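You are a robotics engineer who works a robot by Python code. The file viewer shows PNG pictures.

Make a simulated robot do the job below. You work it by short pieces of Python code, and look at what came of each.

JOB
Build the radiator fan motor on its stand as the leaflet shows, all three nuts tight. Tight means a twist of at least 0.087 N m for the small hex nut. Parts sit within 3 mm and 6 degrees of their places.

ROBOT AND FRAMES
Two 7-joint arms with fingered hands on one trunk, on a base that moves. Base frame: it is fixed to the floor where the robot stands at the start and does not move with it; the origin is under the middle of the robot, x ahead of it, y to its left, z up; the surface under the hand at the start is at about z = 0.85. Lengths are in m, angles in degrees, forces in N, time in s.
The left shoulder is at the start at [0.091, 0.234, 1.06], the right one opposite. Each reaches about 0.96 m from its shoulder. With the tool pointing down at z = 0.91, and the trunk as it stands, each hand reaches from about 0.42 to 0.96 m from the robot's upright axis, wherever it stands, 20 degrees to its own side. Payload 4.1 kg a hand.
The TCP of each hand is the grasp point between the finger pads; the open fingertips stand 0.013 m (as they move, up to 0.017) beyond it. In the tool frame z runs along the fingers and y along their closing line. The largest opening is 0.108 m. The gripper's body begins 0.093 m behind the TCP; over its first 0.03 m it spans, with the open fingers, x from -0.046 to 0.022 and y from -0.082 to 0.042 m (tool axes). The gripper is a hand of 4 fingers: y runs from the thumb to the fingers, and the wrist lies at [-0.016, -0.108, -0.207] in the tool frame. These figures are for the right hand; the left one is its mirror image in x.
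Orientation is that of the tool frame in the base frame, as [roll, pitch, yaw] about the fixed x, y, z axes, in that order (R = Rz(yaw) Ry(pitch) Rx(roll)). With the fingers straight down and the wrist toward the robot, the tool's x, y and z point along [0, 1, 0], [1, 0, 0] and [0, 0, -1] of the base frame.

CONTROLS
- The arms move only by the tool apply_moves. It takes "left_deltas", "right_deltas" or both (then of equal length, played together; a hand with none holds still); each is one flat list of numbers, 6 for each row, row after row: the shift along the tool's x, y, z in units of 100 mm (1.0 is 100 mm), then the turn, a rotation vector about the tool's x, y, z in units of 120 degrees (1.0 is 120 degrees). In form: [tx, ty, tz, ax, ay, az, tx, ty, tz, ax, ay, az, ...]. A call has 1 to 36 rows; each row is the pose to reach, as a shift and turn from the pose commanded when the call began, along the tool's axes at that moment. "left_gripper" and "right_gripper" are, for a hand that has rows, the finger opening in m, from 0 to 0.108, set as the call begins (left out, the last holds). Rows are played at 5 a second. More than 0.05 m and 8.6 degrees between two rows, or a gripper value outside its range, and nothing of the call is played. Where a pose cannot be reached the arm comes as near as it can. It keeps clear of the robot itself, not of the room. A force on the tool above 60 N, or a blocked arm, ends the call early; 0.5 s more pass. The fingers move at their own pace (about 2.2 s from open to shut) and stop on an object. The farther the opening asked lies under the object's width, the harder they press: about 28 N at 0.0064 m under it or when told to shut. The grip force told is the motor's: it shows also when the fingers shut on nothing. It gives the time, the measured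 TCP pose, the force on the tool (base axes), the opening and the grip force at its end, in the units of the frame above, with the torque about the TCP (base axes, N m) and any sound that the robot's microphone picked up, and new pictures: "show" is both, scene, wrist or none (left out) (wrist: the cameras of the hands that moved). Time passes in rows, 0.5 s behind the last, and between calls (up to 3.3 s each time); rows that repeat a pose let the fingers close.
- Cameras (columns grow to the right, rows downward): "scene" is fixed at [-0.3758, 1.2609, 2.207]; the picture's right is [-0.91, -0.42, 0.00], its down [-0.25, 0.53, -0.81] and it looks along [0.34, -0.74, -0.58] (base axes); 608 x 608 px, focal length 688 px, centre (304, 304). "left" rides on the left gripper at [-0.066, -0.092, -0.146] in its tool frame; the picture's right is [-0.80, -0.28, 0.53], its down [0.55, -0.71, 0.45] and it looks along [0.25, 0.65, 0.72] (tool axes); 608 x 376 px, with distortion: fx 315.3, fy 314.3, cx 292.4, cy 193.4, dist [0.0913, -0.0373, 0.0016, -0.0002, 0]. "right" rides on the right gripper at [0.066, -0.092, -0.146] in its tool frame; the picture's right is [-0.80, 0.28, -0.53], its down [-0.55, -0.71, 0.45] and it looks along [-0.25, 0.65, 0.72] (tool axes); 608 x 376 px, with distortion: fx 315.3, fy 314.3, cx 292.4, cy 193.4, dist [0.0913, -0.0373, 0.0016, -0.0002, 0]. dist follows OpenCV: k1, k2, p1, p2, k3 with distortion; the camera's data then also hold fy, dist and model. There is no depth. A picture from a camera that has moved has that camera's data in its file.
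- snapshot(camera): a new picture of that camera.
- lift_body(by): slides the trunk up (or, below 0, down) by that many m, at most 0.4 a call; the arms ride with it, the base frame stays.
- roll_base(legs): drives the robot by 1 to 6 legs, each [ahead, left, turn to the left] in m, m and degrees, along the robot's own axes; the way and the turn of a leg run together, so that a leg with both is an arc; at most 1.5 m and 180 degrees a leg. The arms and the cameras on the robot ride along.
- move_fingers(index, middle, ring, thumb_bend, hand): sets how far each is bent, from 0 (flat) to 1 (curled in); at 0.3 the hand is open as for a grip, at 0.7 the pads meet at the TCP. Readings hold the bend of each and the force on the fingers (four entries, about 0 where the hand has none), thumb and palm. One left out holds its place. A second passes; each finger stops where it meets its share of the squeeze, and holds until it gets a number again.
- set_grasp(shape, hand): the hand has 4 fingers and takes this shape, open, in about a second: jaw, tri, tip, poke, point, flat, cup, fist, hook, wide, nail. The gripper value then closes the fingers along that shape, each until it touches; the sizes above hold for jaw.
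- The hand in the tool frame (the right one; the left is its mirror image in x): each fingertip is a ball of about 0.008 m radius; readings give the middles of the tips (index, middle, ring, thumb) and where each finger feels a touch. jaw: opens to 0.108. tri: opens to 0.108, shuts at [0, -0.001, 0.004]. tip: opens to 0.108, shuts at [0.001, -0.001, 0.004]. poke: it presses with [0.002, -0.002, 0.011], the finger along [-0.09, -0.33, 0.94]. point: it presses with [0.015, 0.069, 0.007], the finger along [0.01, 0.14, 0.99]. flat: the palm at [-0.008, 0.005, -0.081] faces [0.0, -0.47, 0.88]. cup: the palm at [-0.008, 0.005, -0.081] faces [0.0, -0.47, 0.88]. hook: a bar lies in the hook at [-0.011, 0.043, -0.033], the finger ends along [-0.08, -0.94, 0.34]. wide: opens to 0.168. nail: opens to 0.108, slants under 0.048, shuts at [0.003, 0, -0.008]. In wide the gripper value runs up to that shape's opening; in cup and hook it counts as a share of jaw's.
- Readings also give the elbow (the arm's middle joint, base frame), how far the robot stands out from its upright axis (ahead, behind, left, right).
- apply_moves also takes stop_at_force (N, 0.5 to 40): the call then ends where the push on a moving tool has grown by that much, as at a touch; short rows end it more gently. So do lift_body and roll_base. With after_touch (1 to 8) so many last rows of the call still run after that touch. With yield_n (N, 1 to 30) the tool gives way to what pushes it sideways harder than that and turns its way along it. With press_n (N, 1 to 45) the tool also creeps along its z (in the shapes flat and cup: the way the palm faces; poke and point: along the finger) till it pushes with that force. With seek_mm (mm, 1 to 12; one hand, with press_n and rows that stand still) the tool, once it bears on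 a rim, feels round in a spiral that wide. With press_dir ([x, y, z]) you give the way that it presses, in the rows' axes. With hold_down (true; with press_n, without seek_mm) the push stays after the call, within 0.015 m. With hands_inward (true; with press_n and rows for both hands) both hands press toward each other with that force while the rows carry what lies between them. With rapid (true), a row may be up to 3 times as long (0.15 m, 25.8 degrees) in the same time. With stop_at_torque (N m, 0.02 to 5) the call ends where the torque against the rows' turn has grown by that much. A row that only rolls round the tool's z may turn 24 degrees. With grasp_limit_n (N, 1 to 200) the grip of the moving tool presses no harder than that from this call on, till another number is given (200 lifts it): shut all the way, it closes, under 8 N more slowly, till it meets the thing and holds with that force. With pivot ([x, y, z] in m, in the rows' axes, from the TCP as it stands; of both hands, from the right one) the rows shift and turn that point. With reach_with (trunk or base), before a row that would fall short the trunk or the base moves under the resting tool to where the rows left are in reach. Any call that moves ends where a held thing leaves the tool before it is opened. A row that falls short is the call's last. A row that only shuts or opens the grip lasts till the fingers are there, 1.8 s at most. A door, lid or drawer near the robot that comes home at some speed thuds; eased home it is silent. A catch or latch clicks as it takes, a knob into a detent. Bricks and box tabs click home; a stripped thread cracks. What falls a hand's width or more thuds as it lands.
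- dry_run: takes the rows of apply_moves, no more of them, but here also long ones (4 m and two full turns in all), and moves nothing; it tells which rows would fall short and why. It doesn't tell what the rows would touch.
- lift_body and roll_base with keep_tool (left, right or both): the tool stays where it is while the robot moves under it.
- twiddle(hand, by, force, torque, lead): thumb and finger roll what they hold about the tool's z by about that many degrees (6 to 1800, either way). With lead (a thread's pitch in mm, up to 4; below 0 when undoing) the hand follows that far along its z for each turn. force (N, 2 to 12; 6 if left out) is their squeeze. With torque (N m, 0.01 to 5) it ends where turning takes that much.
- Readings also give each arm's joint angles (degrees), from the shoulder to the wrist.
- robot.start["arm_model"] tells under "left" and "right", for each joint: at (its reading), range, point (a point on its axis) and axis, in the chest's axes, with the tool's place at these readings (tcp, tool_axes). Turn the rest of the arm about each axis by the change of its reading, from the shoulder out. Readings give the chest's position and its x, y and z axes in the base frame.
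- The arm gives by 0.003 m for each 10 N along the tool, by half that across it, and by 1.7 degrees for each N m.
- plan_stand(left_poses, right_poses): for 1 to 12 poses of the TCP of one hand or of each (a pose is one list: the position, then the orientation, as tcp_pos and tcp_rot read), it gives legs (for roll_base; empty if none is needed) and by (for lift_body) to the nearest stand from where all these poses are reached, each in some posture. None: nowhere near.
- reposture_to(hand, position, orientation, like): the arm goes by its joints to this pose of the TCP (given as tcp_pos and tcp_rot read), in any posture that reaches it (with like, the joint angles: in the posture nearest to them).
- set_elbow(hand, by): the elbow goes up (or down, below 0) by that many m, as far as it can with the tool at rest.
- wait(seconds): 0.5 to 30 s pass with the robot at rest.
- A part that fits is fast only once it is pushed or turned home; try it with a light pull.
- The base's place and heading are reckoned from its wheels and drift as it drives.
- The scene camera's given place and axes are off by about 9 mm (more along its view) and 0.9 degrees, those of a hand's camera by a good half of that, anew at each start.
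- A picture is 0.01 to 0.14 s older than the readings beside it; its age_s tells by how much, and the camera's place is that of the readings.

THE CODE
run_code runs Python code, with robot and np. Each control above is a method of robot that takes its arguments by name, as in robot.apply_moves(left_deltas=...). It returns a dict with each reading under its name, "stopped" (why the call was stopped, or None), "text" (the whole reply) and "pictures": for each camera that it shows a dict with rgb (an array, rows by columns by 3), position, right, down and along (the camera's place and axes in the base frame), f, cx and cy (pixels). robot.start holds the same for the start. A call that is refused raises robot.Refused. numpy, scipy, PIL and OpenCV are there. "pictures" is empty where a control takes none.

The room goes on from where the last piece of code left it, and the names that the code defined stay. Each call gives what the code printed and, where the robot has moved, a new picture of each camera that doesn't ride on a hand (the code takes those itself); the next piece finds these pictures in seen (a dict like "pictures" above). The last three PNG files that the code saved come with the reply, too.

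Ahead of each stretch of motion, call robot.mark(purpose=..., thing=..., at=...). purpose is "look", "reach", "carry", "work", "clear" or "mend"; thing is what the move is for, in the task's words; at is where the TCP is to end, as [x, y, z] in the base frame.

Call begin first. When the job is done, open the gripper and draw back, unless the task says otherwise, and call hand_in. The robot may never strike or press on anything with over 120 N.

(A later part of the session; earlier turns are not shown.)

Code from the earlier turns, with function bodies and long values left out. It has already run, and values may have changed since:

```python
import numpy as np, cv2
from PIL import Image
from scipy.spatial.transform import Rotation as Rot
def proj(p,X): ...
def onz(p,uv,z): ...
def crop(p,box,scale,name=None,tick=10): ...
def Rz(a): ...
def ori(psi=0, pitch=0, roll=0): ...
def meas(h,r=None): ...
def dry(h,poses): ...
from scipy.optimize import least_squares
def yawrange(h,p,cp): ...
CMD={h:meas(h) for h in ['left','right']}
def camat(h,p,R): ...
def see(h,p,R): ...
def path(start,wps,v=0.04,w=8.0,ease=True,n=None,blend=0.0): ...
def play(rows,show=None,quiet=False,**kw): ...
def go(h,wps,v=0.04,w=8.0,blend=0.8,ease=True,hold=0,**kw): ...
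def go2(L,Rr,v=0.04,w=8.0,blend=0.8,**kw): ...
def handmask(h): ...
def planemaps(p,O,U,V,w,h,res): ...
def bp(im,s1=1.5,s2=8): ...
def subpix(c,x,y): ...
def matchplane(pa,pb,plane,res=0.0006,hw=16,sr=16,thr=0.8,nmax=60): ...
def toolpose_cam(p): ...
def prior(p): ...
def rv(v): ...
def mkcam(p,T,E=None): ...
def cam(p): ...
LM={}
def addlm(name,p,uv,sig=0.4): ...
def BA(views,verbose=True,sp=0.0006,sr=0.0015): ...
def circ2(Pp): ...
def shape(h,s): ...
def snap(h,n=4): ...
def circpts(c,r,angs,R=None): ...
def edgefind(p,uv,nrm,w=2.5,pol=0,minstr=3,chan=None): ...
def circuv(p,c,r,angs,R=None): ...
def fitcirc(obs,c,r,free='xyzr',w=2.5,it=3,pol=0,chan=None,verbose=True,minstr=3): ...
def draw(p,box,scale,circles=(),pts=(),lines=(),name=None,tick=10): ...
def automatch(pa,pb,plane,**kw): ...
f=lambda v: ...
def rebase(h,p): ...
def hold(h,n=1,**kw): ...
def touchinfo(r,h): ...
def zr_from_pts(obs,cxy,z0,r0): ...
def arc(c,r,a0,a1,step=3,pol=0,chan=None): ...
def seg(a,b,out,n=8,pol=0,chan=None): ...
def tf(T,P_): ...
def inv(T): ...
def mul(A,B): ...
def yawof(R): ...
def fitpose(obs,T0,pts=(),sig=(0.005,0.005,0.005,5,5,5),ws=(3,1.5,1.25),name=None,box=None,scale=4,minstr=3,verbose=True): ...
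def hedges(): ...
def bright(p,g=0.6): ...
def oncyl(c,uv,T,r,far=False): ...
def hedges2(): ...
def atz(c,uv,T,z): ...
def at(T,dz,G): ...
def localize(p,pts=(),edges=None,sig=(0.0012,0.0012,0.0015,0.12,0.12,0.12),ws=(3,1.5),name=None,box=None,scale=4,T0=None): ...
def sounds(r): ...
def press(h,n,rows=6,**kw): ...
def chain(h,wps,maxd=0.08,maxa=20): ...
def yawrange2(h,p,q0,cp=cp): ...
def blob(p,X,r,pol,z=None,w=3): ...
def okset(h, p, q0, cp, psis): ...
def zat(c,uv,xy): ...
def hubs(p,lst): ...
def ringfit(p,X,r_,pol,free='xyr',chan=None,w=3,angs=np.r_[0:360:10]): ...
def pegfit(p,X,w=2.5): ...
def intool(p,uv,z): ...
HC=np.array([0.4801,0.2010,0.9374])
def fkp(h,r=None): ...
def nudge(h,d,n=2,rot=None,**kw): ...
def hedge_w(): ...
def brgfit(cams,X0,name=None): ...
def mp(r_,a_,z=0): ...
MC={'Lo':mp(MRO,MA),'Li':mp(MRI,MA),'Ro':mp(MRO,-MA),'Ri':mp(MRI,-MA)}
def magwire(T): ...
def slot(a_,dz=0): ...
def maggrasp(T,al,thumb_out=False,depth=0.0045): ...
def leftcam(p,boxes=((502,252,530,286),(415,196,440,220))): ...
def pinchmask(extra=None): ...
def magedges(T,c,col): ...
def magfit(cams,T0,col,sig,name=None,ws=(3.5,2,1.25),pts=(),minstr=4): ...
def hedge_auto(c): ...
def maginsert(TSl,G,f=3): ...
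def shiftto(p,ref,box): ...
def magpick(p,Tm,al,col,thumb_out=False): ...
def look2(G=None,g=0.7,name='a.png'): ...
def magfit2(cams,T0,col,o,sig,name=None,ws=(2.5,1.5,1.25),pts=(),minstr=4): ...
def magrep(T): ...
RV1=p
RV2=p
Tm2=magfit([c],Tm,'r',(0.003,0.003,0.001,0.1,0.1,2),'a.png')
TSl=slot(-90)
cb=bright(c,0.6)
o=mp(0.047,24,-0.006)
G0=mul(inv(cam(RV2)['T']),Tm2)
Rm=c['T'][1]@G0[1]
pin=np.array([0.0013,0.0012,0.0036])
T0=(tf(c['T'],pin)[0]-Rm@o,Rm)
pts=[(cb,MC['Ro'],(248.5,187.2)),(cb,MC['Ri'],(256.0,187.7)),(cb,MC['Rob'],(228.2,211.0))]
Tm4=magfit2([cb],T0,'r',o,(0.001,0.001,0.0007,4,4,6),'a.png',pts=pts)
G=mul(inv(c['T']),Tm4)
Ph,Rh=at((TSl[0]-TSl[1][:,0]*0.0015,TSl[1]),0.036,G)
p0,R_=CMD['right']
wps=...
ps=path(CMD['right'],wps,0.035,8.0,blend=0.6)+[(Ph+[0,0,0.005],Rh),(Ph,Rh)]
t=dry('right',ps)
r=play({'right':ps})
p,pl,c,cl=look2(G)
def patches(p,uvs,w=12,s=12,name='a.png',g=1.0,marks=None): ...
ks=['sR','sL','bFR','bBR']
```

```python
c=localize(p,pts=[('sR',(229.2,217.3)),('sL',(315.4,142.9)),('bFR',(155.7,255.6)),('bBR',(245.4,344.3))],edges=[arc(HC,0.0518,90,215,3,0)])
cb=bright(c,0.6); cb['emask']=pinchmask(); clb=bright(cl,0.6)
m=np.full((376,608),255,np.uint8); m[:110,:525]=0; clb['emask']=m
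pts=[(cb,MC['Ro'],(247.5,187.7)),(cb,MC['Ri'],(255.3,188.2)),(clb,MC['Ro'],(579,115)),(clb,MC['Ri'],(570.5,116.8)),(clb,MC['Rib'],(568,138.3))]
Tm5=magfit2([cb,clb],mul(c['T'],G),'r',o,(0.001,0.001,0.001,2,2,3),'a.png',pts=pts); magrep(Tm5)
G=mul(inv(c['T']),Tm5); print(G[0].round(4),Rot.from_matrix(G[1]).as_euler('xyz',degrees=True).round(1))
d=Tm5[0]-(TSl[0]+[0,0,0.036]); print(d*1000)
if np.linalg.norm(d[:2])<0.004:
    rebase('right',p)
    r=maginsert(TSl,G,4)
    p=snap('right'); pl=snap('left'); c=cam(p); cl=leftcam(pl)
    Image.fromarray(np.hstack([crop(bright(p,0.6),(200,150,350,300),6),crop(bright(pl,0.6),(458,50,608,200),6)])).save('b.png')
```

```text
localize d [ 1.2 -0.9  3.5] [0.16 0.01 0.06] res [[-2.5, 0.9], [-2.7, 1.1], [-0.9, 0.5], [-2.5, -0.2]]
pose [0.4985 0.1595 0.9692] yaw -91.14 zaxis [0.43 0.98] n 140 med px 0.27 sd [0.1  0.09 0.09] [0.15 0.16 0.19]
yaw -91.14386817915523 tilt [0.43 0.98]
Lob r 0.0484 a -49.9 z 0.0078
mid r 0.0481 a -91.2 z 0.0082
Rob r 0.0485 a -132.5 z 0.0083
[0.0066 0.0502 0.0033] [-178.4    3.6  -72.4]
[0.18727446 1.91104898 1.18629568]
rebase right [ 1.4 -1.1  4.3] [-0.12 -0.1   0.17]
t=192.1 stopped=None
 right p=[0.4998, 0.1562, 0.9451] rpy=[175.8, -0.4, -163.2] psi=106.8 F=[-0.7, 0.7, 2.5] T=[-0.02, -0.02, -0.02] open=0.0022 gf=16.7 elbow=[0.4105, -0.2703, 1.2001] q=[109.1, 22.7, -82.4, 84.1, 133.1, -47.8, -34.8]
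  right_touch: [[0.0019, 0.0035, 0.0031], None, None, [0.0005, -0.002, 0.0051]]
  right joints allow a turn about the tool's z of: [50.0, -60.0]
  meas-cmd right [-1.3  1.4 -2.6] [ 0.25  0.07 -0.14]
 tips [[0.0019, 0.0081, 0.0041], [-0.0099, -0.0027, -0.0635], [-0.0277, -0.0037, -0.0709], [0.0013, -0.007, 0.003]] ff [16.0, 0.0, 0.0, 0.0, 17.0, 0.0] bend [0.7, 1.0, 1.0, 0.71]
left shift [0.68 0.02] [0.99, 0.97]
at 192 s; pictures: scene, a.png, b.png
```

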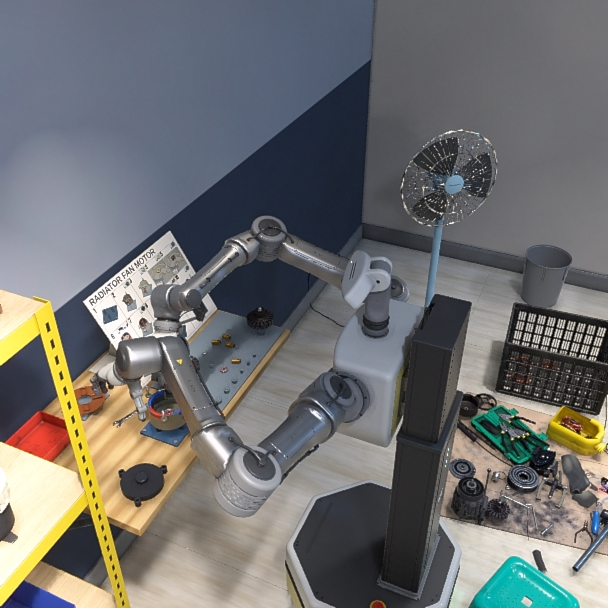

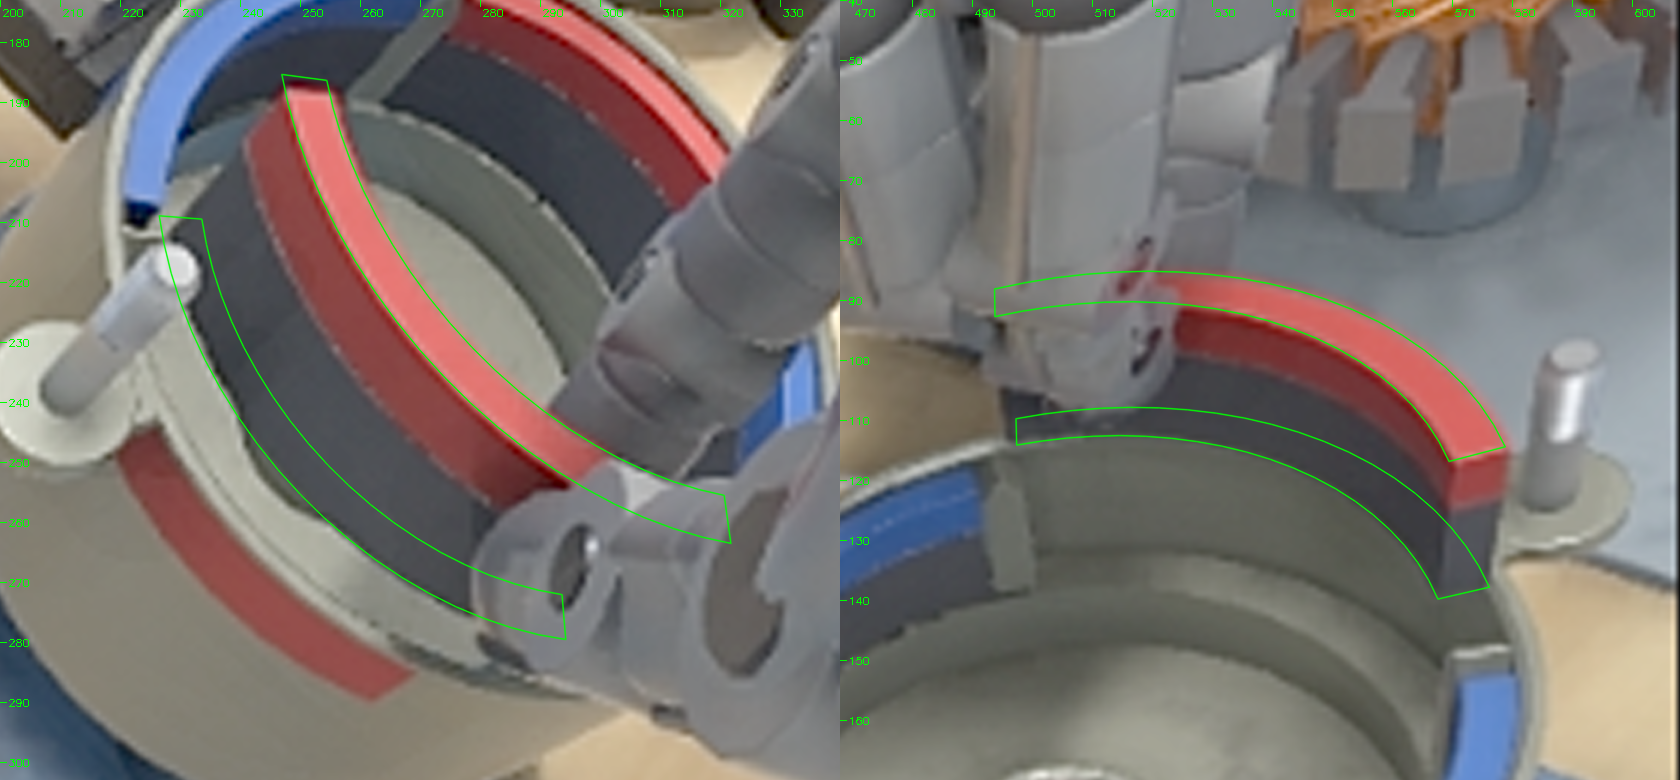

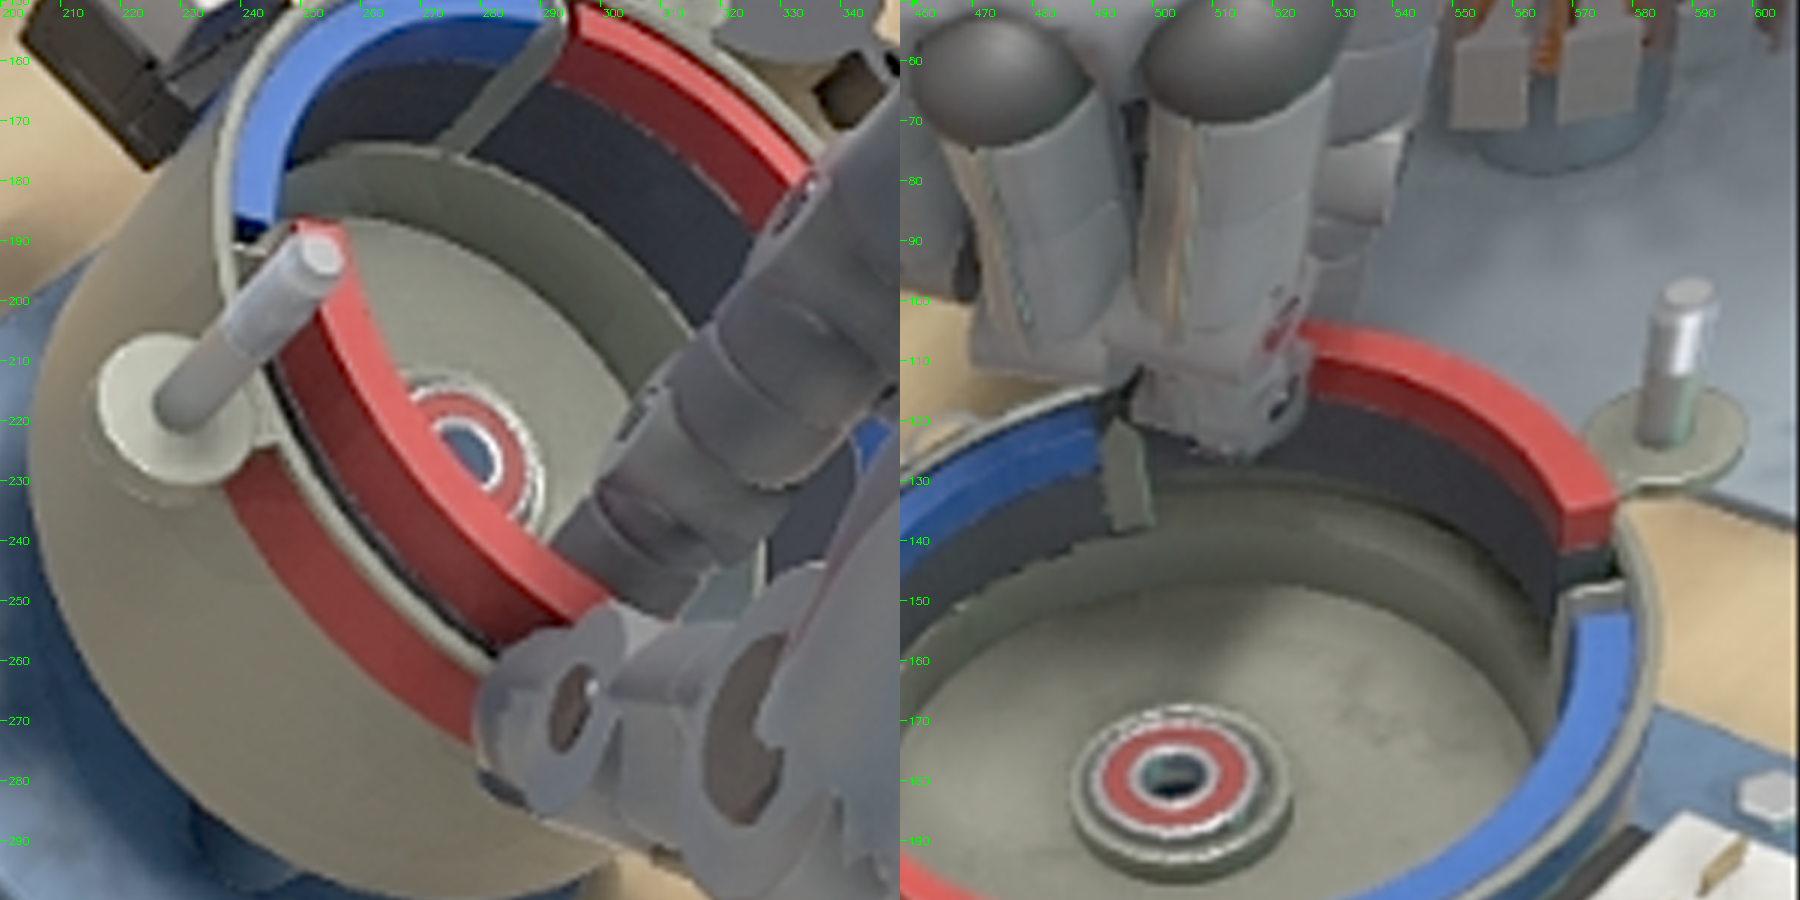

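```python
r=hold('right',2,right_gripper=0.013); sounds(r); touchinfo(r,'right')
p=snap('right'); pl=snap('left'); c=cam(p); cl=leftcam(pl)
Image.fromarray(np.hstack([crop(bright(p,0.6),(200,130,350,280),6),crop(bright(pl,0.6),(428,70,608,220),6)])).save('b.png')
```

```text
t=193.8 stopped=None
 right p=[0.4993, 0.1577, 0.9433] rpy=[175.8, -0.4, -163.2] psi=106.8 F=[-0.5, 0.4, -0.1] T=[-0.03, -0.01, -0.05] open=0.0132 gf=0.1 elbow=[0.4121, -0.27, 1.1965] q=[109.0, 22.6, -82.5, 84.2, 133.0, -47.7, -34.8]
  left_mean force: [0.06, -0.15, 0.02]
  right_mean force: [-0.06, -0.18, 1.39]
  right joints allow a turn about the tool's z of: [50.0, -60.0]
  meas-cmd right [-1.8  2.9 -4.4] [ 0.25  0.07 -0.14]
 tips [[0.0004, 0.0141, 0.0036], [-0.0087, -0.0033, -0.0549], [-0.0266, -0.008, -0.0624], [-0.0004, -0.0158, 0.0029]] ff [0.0, 0.0, 0.1, 0.0, 0.0, 0.0] bend [0.65, 0.95, 0.96, 0.65]
left shift [ 0.87 -0.07] [1.0, 0.98]
at 194 s; pictures: scene, b.png
```

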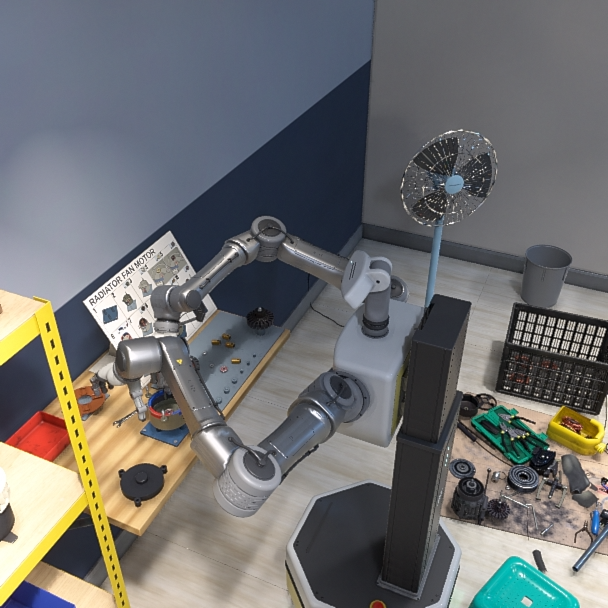

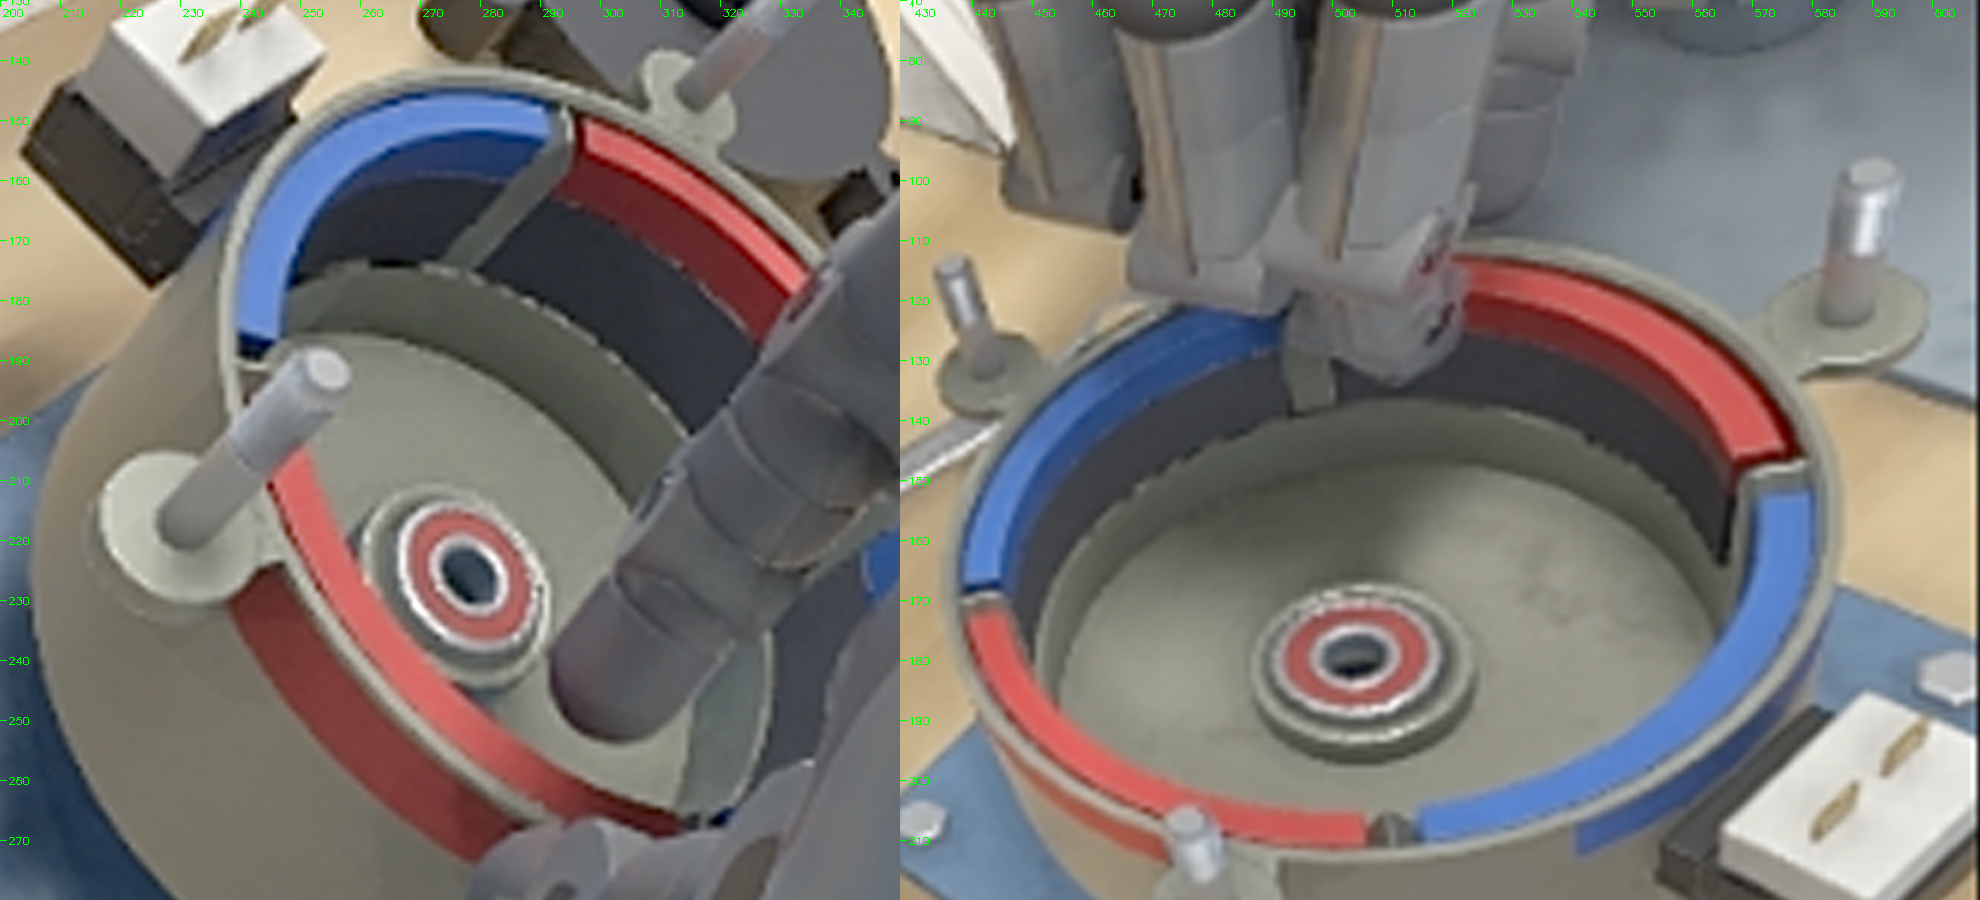

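```python
c1=cam(RV1); c2=cam(RV2)
RC=np.array([0.5326,0.040,0.9435])
cs=[tuple(RC)+(0.0142,),tuple(RC)+(0.017,),(RC[0],RC[1],0.92,0.042),(RC[0],RC[1],0.9463,0.0055),(RC[0],RC[1],0.952,0.003)]
Image.fromarray(np.hstack([draw(c1,(0,190,250,376),4,circles=cs),draw(c2,(10,160,280,346),4,circles=cs)])).save('a.png')
draw(bright(cl,0.7),(500,0,608,90),10,circles=cs+[(RC[0],RC[1],0.90,0.042)],name='b.png');
```

```text
at 194 s; pictures: b.png
```

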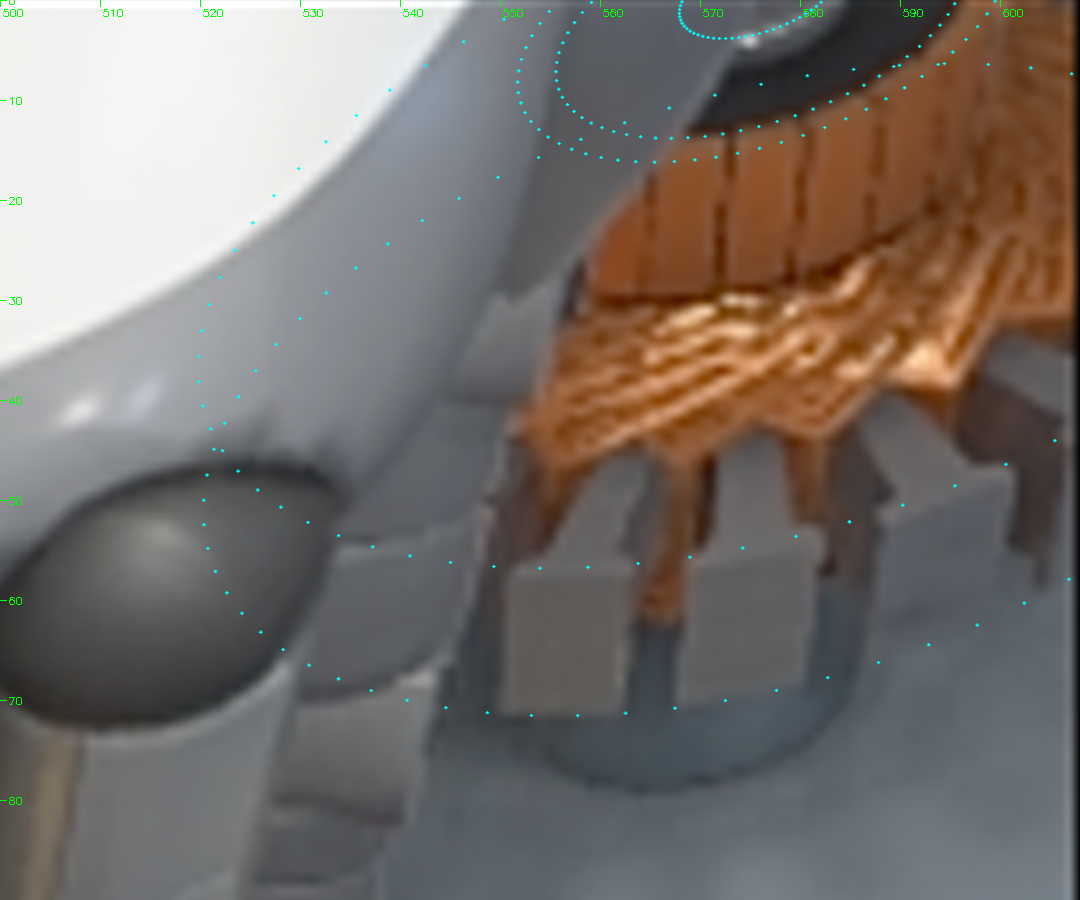

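```python
x=fitcirc([(c1,np.arange(0,360,5)),(c2,np.arange(0,360,5))],RC,0.0142,'xyzr',w=4,chan=(1,0,-1))
cs=[tuple(x[:3])+(x[3],),tuple(x[:3])+(0.017,),(x[0],x[1],0.92,0.042),(x[0],x[1],0.9463,0.0055),(x[0],x[1],0.952,0.003)]
Image.fromarray(np.hstack([draw(c1,(0,190,250,376),4,circles=cs),draw(c2,(10,160,280,346),4,circles=cs)])).save('c.png')
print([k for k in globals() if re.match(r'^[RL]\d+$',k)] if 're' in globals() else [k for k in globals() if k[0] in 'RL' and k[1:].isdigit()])
```

```text
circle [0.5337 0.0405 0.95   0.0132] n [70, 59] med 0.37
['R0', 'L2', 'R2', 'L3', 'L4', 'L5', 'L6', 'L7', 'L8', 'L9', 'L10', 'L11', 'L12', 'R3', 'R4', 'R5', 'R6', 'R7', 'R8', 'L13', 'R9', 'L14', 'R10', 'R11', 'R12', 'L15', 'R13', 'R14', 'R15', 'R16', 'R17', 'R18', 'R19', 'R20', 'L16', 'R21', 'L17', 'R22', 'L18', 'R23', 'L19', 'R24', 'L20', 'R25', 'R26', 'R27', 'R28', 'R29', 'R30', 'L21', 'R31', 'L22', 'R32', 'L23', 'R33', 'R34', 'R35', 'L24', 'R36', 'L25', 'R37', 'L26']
at 194 s; pictures: none, as the robot has not moved
```

```python
for cc in (c1,c2): fitcirc([(cc,np.arange(0,360,5))],RC,0.0142,'xyr',w=4,chan=(1,0,-1))
x=fitcirc([(c1,np.arange(0,360,5)),(c2,np.arange(0,360,5))],RC,0.0142,'xyr',w=4,chan=(1,0,-1))
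cs=[tuple(x[:3])+(x[3],),tuple(x[:3])+(0.017,),(x[0],x[1],0.92,0.042),(x[0],x[1],0.9463,0.0055),(x[0],x[1],0.952,0.003)]
Image.fromarray(np.hstack([draw(c1,(0,190,250,376),3.5,circles=cs),draw(c2,(10,160,280,346),3.5,circles=cs)])).save('c.png')
# contact sheet of stored views showing the decoy rotor / leaflet
ims=[np.array(Image.fromarray(globals()[k]['rgb'])) for k in ('R3','R4','R5','R6','R7','R12')]
Image.fromarray(np.vstack([np.hstack(ims[:3]),np.hstack(ims[3:])])).save('b.png')
```

```text
circle [0.532  0.0399 0.9435 0.0141] n [70] med 0.35
circle [0.5314 0.0396 0.9435 0.0143] n [57] med 0.18
circle [0.532  0.0399 0.9435 0.0141] n [69, 33] med 0.5
at 194 s; pictures: c.png, b.png
```

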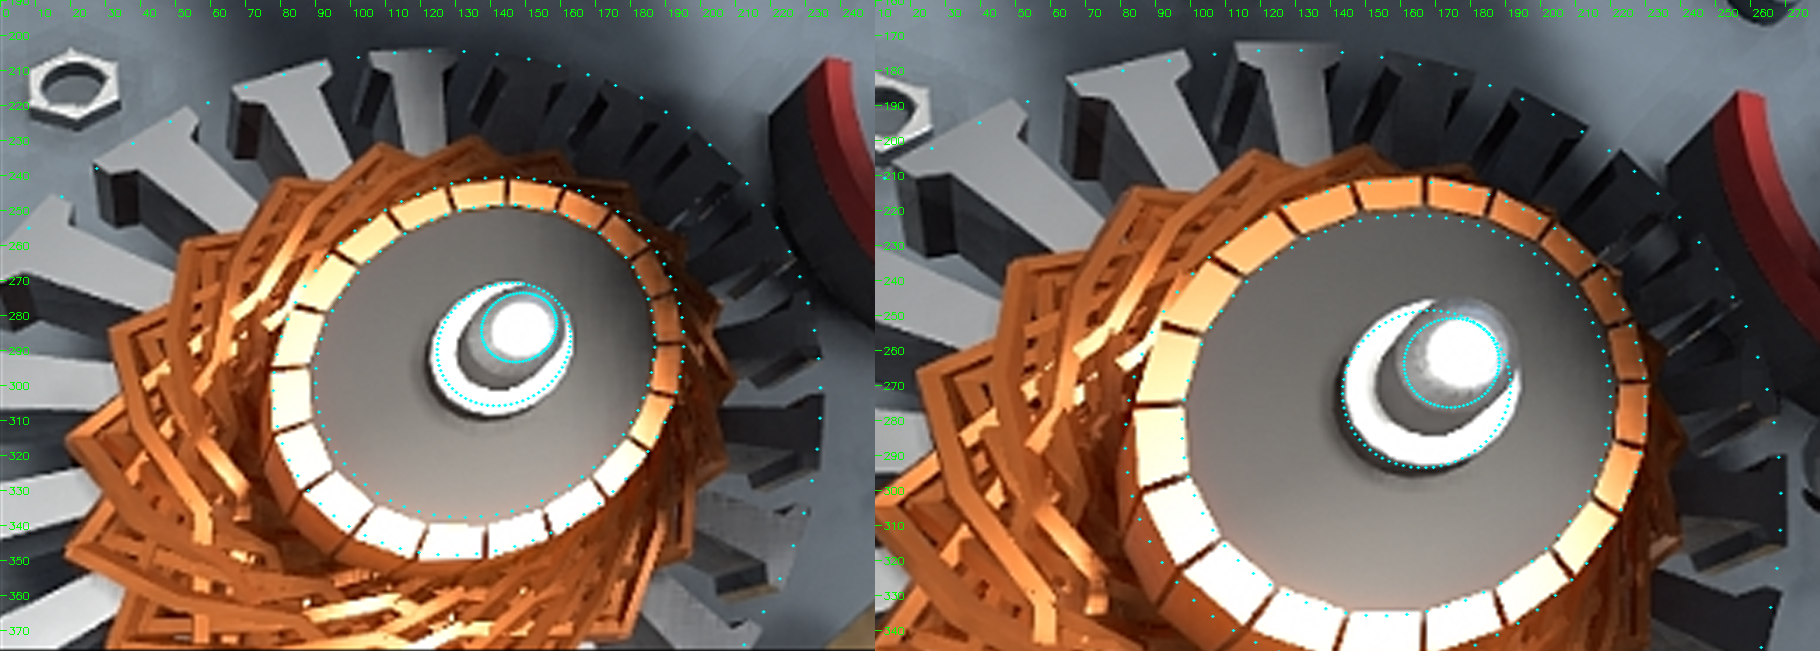

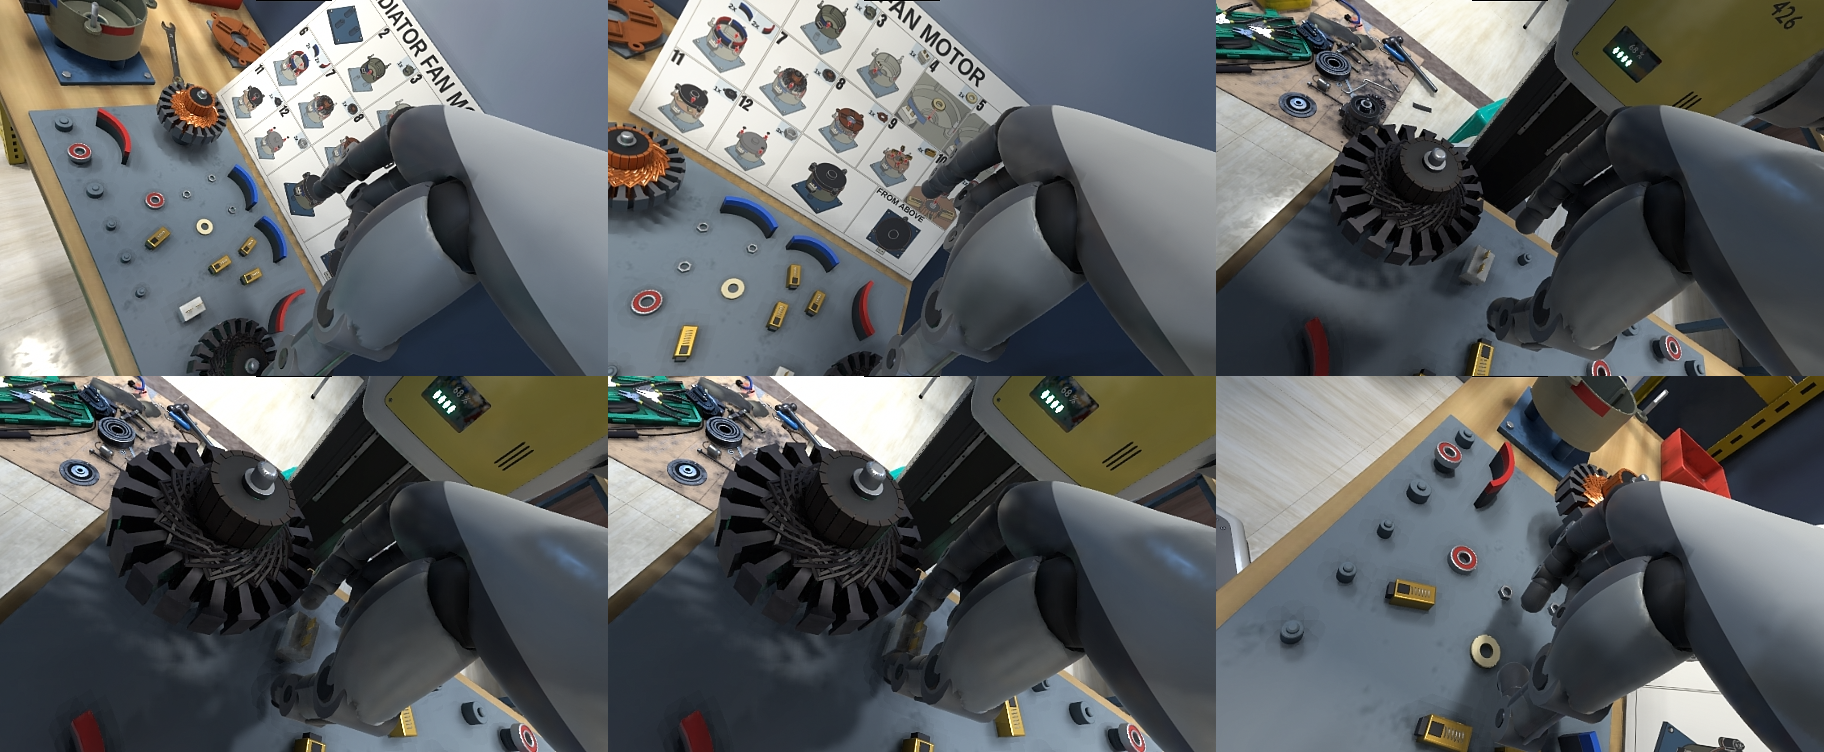

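```python
RC=np.array([0.5322,0.0399,0.9435]); Rr=ori(85)
CMD['right']=meas('right'); p0,R_=CMD['right']
Pg=RC+[0,0,-0.007]-Rr@np.array([0,-0.001,0.004]); print(Pg)
robot.mark(purpose='reach',thing='copper rotor',at=Pg.tolist())
wps=[(p0+[0,0.0005,0.028],R_),(np.r_[p0[0]+0.004,p0[1]-0.012,0.995],ori(102)),(Pg+[0,0.008,0.054],ori(87)),(Pg+[0,0,0.048],Rr)]
ps=path(CMD['right'],wps,0.03,8,blend=0.5)+[(Pg+[0,0,0.045],Rr)]
t=dry('right',ps); print(t[:60]); assert t.startswith('every row')
r=play({'right':ps})
r=shape('right','tri')
p=snap('right'); c=cam(p)
cs=[tuple(RC)+(0.0142,),tuple(RC)+(0.017,),(RC[0],RC[1],0.92,0.042)]
draw(c,(100,130,420,376),5,circles=cs,name='a.png');
```

```text
[0.53228716 0.04089619 0.9405    ]
every row is in reach
right fingertips at the last pose, as 
t=195.8 stopped=None
 right p=[0.5319, 0.0388, 0.9865] rpy=[-179.6, 0.0, 175.1] psi=85.1 F=[-0.2, 0.7, 0.6] T=[0.0, -0.01, 0.02] open=0.0141 gf=0.1 elbow=[0.3663, -0.3586, 1.2784] q=[119.9, 39.4, -96.1, 99.8, 131.1, -38.0, -14.8]
  right joints allow a turn about the tool's z of: [50.0, -100.0]
  meas-cmd right [-0.4 -2.1  1. ] [-0.4   0.03  0.1 ]
right tri 0.1031 [[0.009, 0.0591, 0.0041], [-0.0106, 0.0539, 0.0036], [-0.0268, -0.0085, -0.0605], [-0.0072, -0.06, 0.0021]] [0.31, 0.36, 0.95, 0.3]
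at 197 s; pictures: scene, a.png
```

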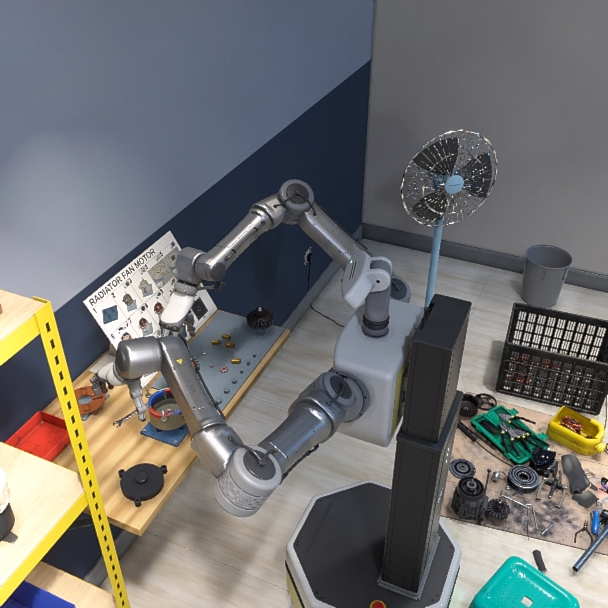

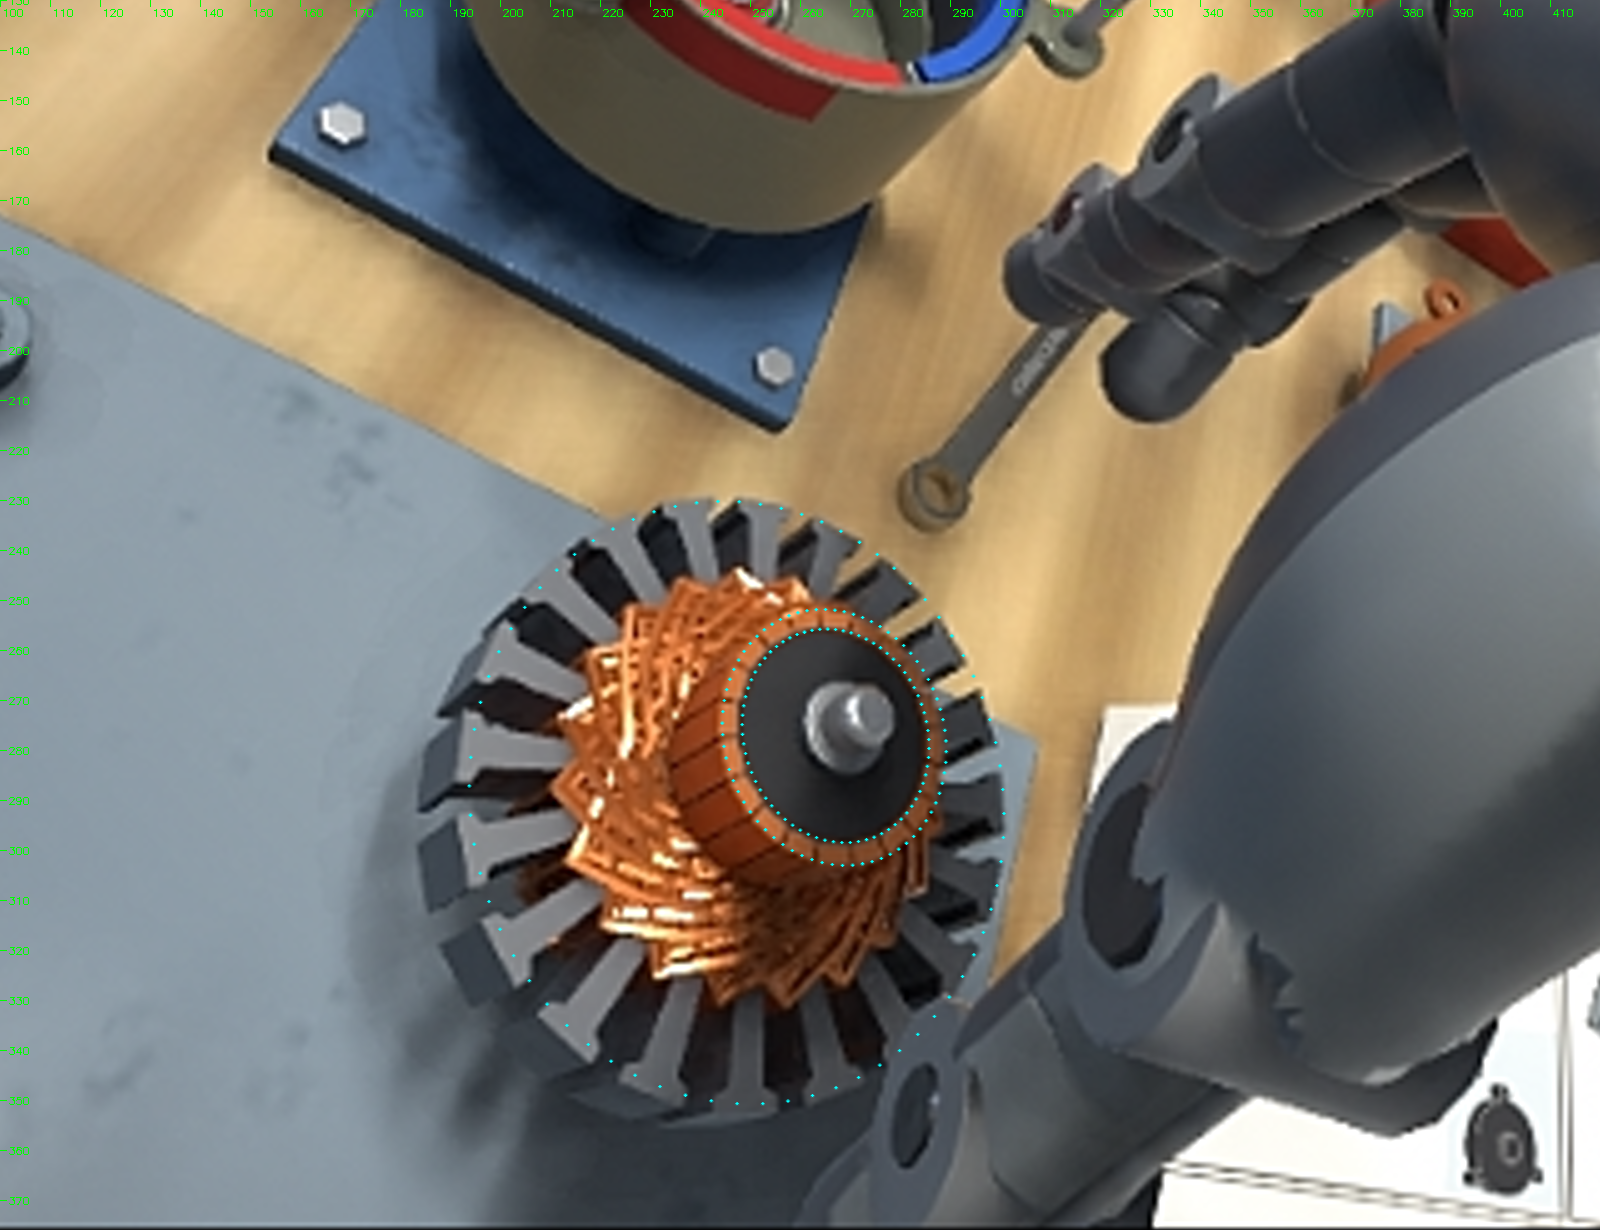

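```python
RV3=p
x=fitcirc([(c,np.arange(0,360,5))],RC,0.0142,'xyz',w=2,chan=(1,0,-1)); x=fitcirc([(c,np.arange(0,360,5))],RC,0.0142,'xyr',w=2,chan=(1,0,-1))
uv=np.array([(465,712),(458,782),(457,815),(472,885),(484,920),(518,987),(540,1013),(593,1062),(620,1078),(685,1103),(668,503),(715,498),(740,500),(788,508),(812,518),(858,540),(882,562),(920,595),(940,622),(967,662),(980,695),(993,735),(1000,810)])/5+[100,130]
def circres(v,uv,cc,ctr):
    q=onz(cc,uv,v[0]); return np.hypot(q[:,0]-ctr[0],q[:,1]-ctr[1])-v[1]
s=least_squares(circres,[0.92,0.042],args=(uv,c,x[:2]),x_scale=0.001); print(s.x,(s.fun*1000).round(1))
uvb=np.array([(430,740),(418,810),(418,845),(432,912),(442,945),(476,1005)])/5+[100,130]
s2=least_squares(lambda v:circres([v[0],s.x[1]],uvb,c,x[:2]),[0.90],x_scale=0.001); print(s2.x,(s2.fun*1000).round(1))
uvc=np.array([(672,718),(668,770),(690,822),(720,858)])/5+[100,130]
s3=least_squares(lambda v:circres([v[0],0.017],uvc,c,x[:2]),[0.925],x_scale=0.001); print(s3.x,(s3.fun*1000).round(1))
```

```text
circle [0.5311 0.039  0.9448 0.0142] n [72] med 0.07
circle [0.5317 0.0396 0.9435 0.0143] n [72] med 0.07
[0.9193625 0.0426783] [ 0.2 -0.   0.2 -0.1 -0.1  0.1 -0.   0.  -0.1 -0.1  0.   0.  -0.1  0.1
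 -0.2  0.2 -0.5  0.1 -0.1  0.4  0.1  0.2 -0.3]
[0.90205518] [-0.1  0.1  0.2 -0.1  0.  -0.1]
[0.92827399] [ 0.5  0.5 -0.4 -0.5]
at 197 s; pictures: none, as the robot has not moved
```

```python
RT=np.array([x[0],x[1],0.9435])
rebase('right',p)
Pg=RT+[0,0,-0.0062]-Rr@np.array([0,-0.001,0.004]); print(Pg)
r=go('right',[(Pg+[0,0,0.015],Rr),(Pg+[0,0,0.004],Rr),(Pg,Rr)],v=0.009,right_gripper=0.05); touchinfo(r,'right')
p=snap('right'); c=cam(p)
x=fitcirc([(c,np.arange(60,290,5))],RT,0.0143,'xy',w=3,chan=(1,0,-1)); print('in tool',tf(inv(c['T']),x[:3]).round(4))
cs=[tuple(x[:3])+(0.0143,),tuple(x[:3])+(0.017,),(x[0],x[1],0.9194,0.0427)]
draw(c,(160,150,400,376),5,circles=cs,name='a.png');
```

```text
rebase right [-0.2 -2.7  2. ] [-0.4  -0.11  0.16]
[0.53178123 0.04063009 0.9413    ]
t=198.6 stopped=None
 right p=[0.5315, 0.0434, 0.9403] rpy=[179.9, -0.1, 175.2] psi=85.2 F=[0.7, 0.4, 0.4] T=[0.0, 0.02, 0.0] open=0.0501 gf=0.0 elbow=[0.3799, -0.3525, 1.2624] q=[117.9, 37.5, -99.7, 101.8, 128.5, -32.1, -14.0]
  right joints allow a turn about the tool's z of: [50.0, -130.0]
  meas-cmd right [-0.3  2.8 -1. ] [0.11 0.09 0.2 ]
 tips [[0.0092, 0.0332, 0.0044], [-0.0095, 0.0325, 0.0046], [-0.0265, -0.008, -0.0588], [-0.0036, -0.0321, 0.0032]] ff [0.0, 0.0, 0.1, 0.0, 0.0, 0.0] bend [0.52, 0.52, 0.95, 0.52]
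circle [0.5317 0.0407 0.9435 0.0143] n [46] med 0.05
in tool [[-0.0002 -0.0024 -0.0028]]
at 199 s; pictures: scene, a.png
```

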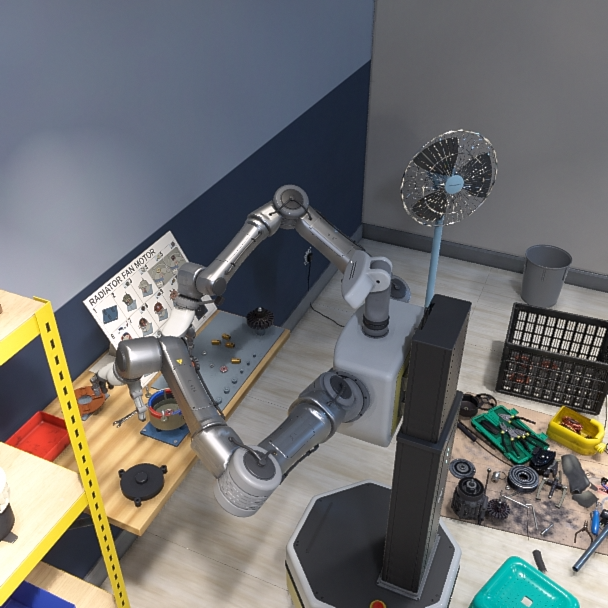

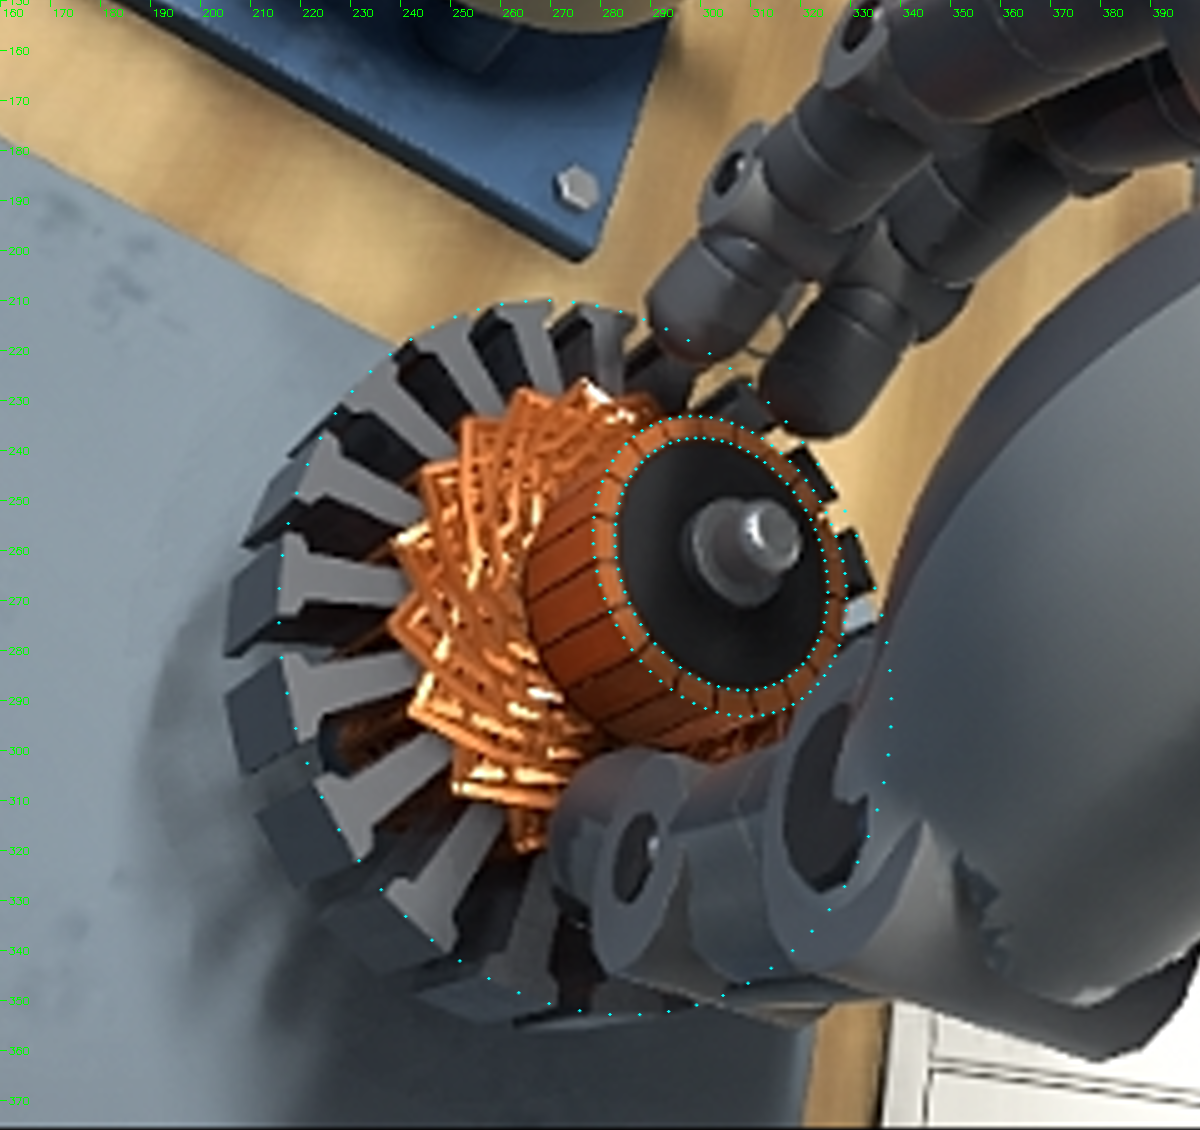

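```python
r=hold('right',1,right_gripper=0.0,grasp_limit_n=28); touchinfo(r,'right')
def rotedges(a0=60,a1=290,lam=((95,270),)):
    E=[arc((0,0,0),0.0143,a0,a1,5,chan=(1,0,-1))]
    return E
p=snap('right'); c=cam(p)
x=fitcirc([(c,np.arange(60,290,5))],x[:3],0.0143,'xy',w=3,chan=(1,0,-1)); print('in tool',tf(inv(c['T']),x[:3]).round(4))
cs=[tuple(x[:3])+(0.0143,),tuple(x[:3])+(0.017,),(x[0],x[1],0.9194,0.0427)]
draw(c,(160,150,400,376),5,circles=cs,name='a.png'); RV4=p
```

```text
t=200.3 stopped=None
 right p=[0.5321, 0.044, 0.9398] rpy=[179.9, -0.1, 175.2] psi=85.2 F=[0.7, 0.1, -0.6] T=[0.01, -0.03, 0.01] open=0.0282 gf=19.1 elbow=[0.378, -0.3515, 1.2602] q=[117.8, 37.5, -99.6, 101.7, 128.5, -32.2, -14.1]
  left_mean force: [0.01, -0.01, 0.06]
  right_mean force: [0.22, 0.17, 0.16]
  right_touch: [[0.0069, 0.0134, 0.0035], [-0.0065, 0.0132, 0.0034], None, [-0.0008, -0.0191, 0.0032]]
  right joints allow a turn about the tool's z of: [50.0, -130.0]
  meas-cmd right [ 0.3  3.4 -1.5] [0.11 0.09 0.2 ]
 tips [[0.0085, 0.0174, 0.0046], [-0.0095, 0.0184, 0.0038], [-0.026, -0.0074, -0.0601], [-0.0023, -0.0261, 0.0035]] ff [4.0, 4.0, 0.1, 0.0, 7.7, 0.0] bend [0.62, 0.62, 0.95, 0.57]
circle [0.5314 0.0398 0.9435 0.0143] n [46] med 0.06
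in tool [[ 0.0007 -0.0029 -0.0031]]
at 200 s; pictures: scene, a.png
```

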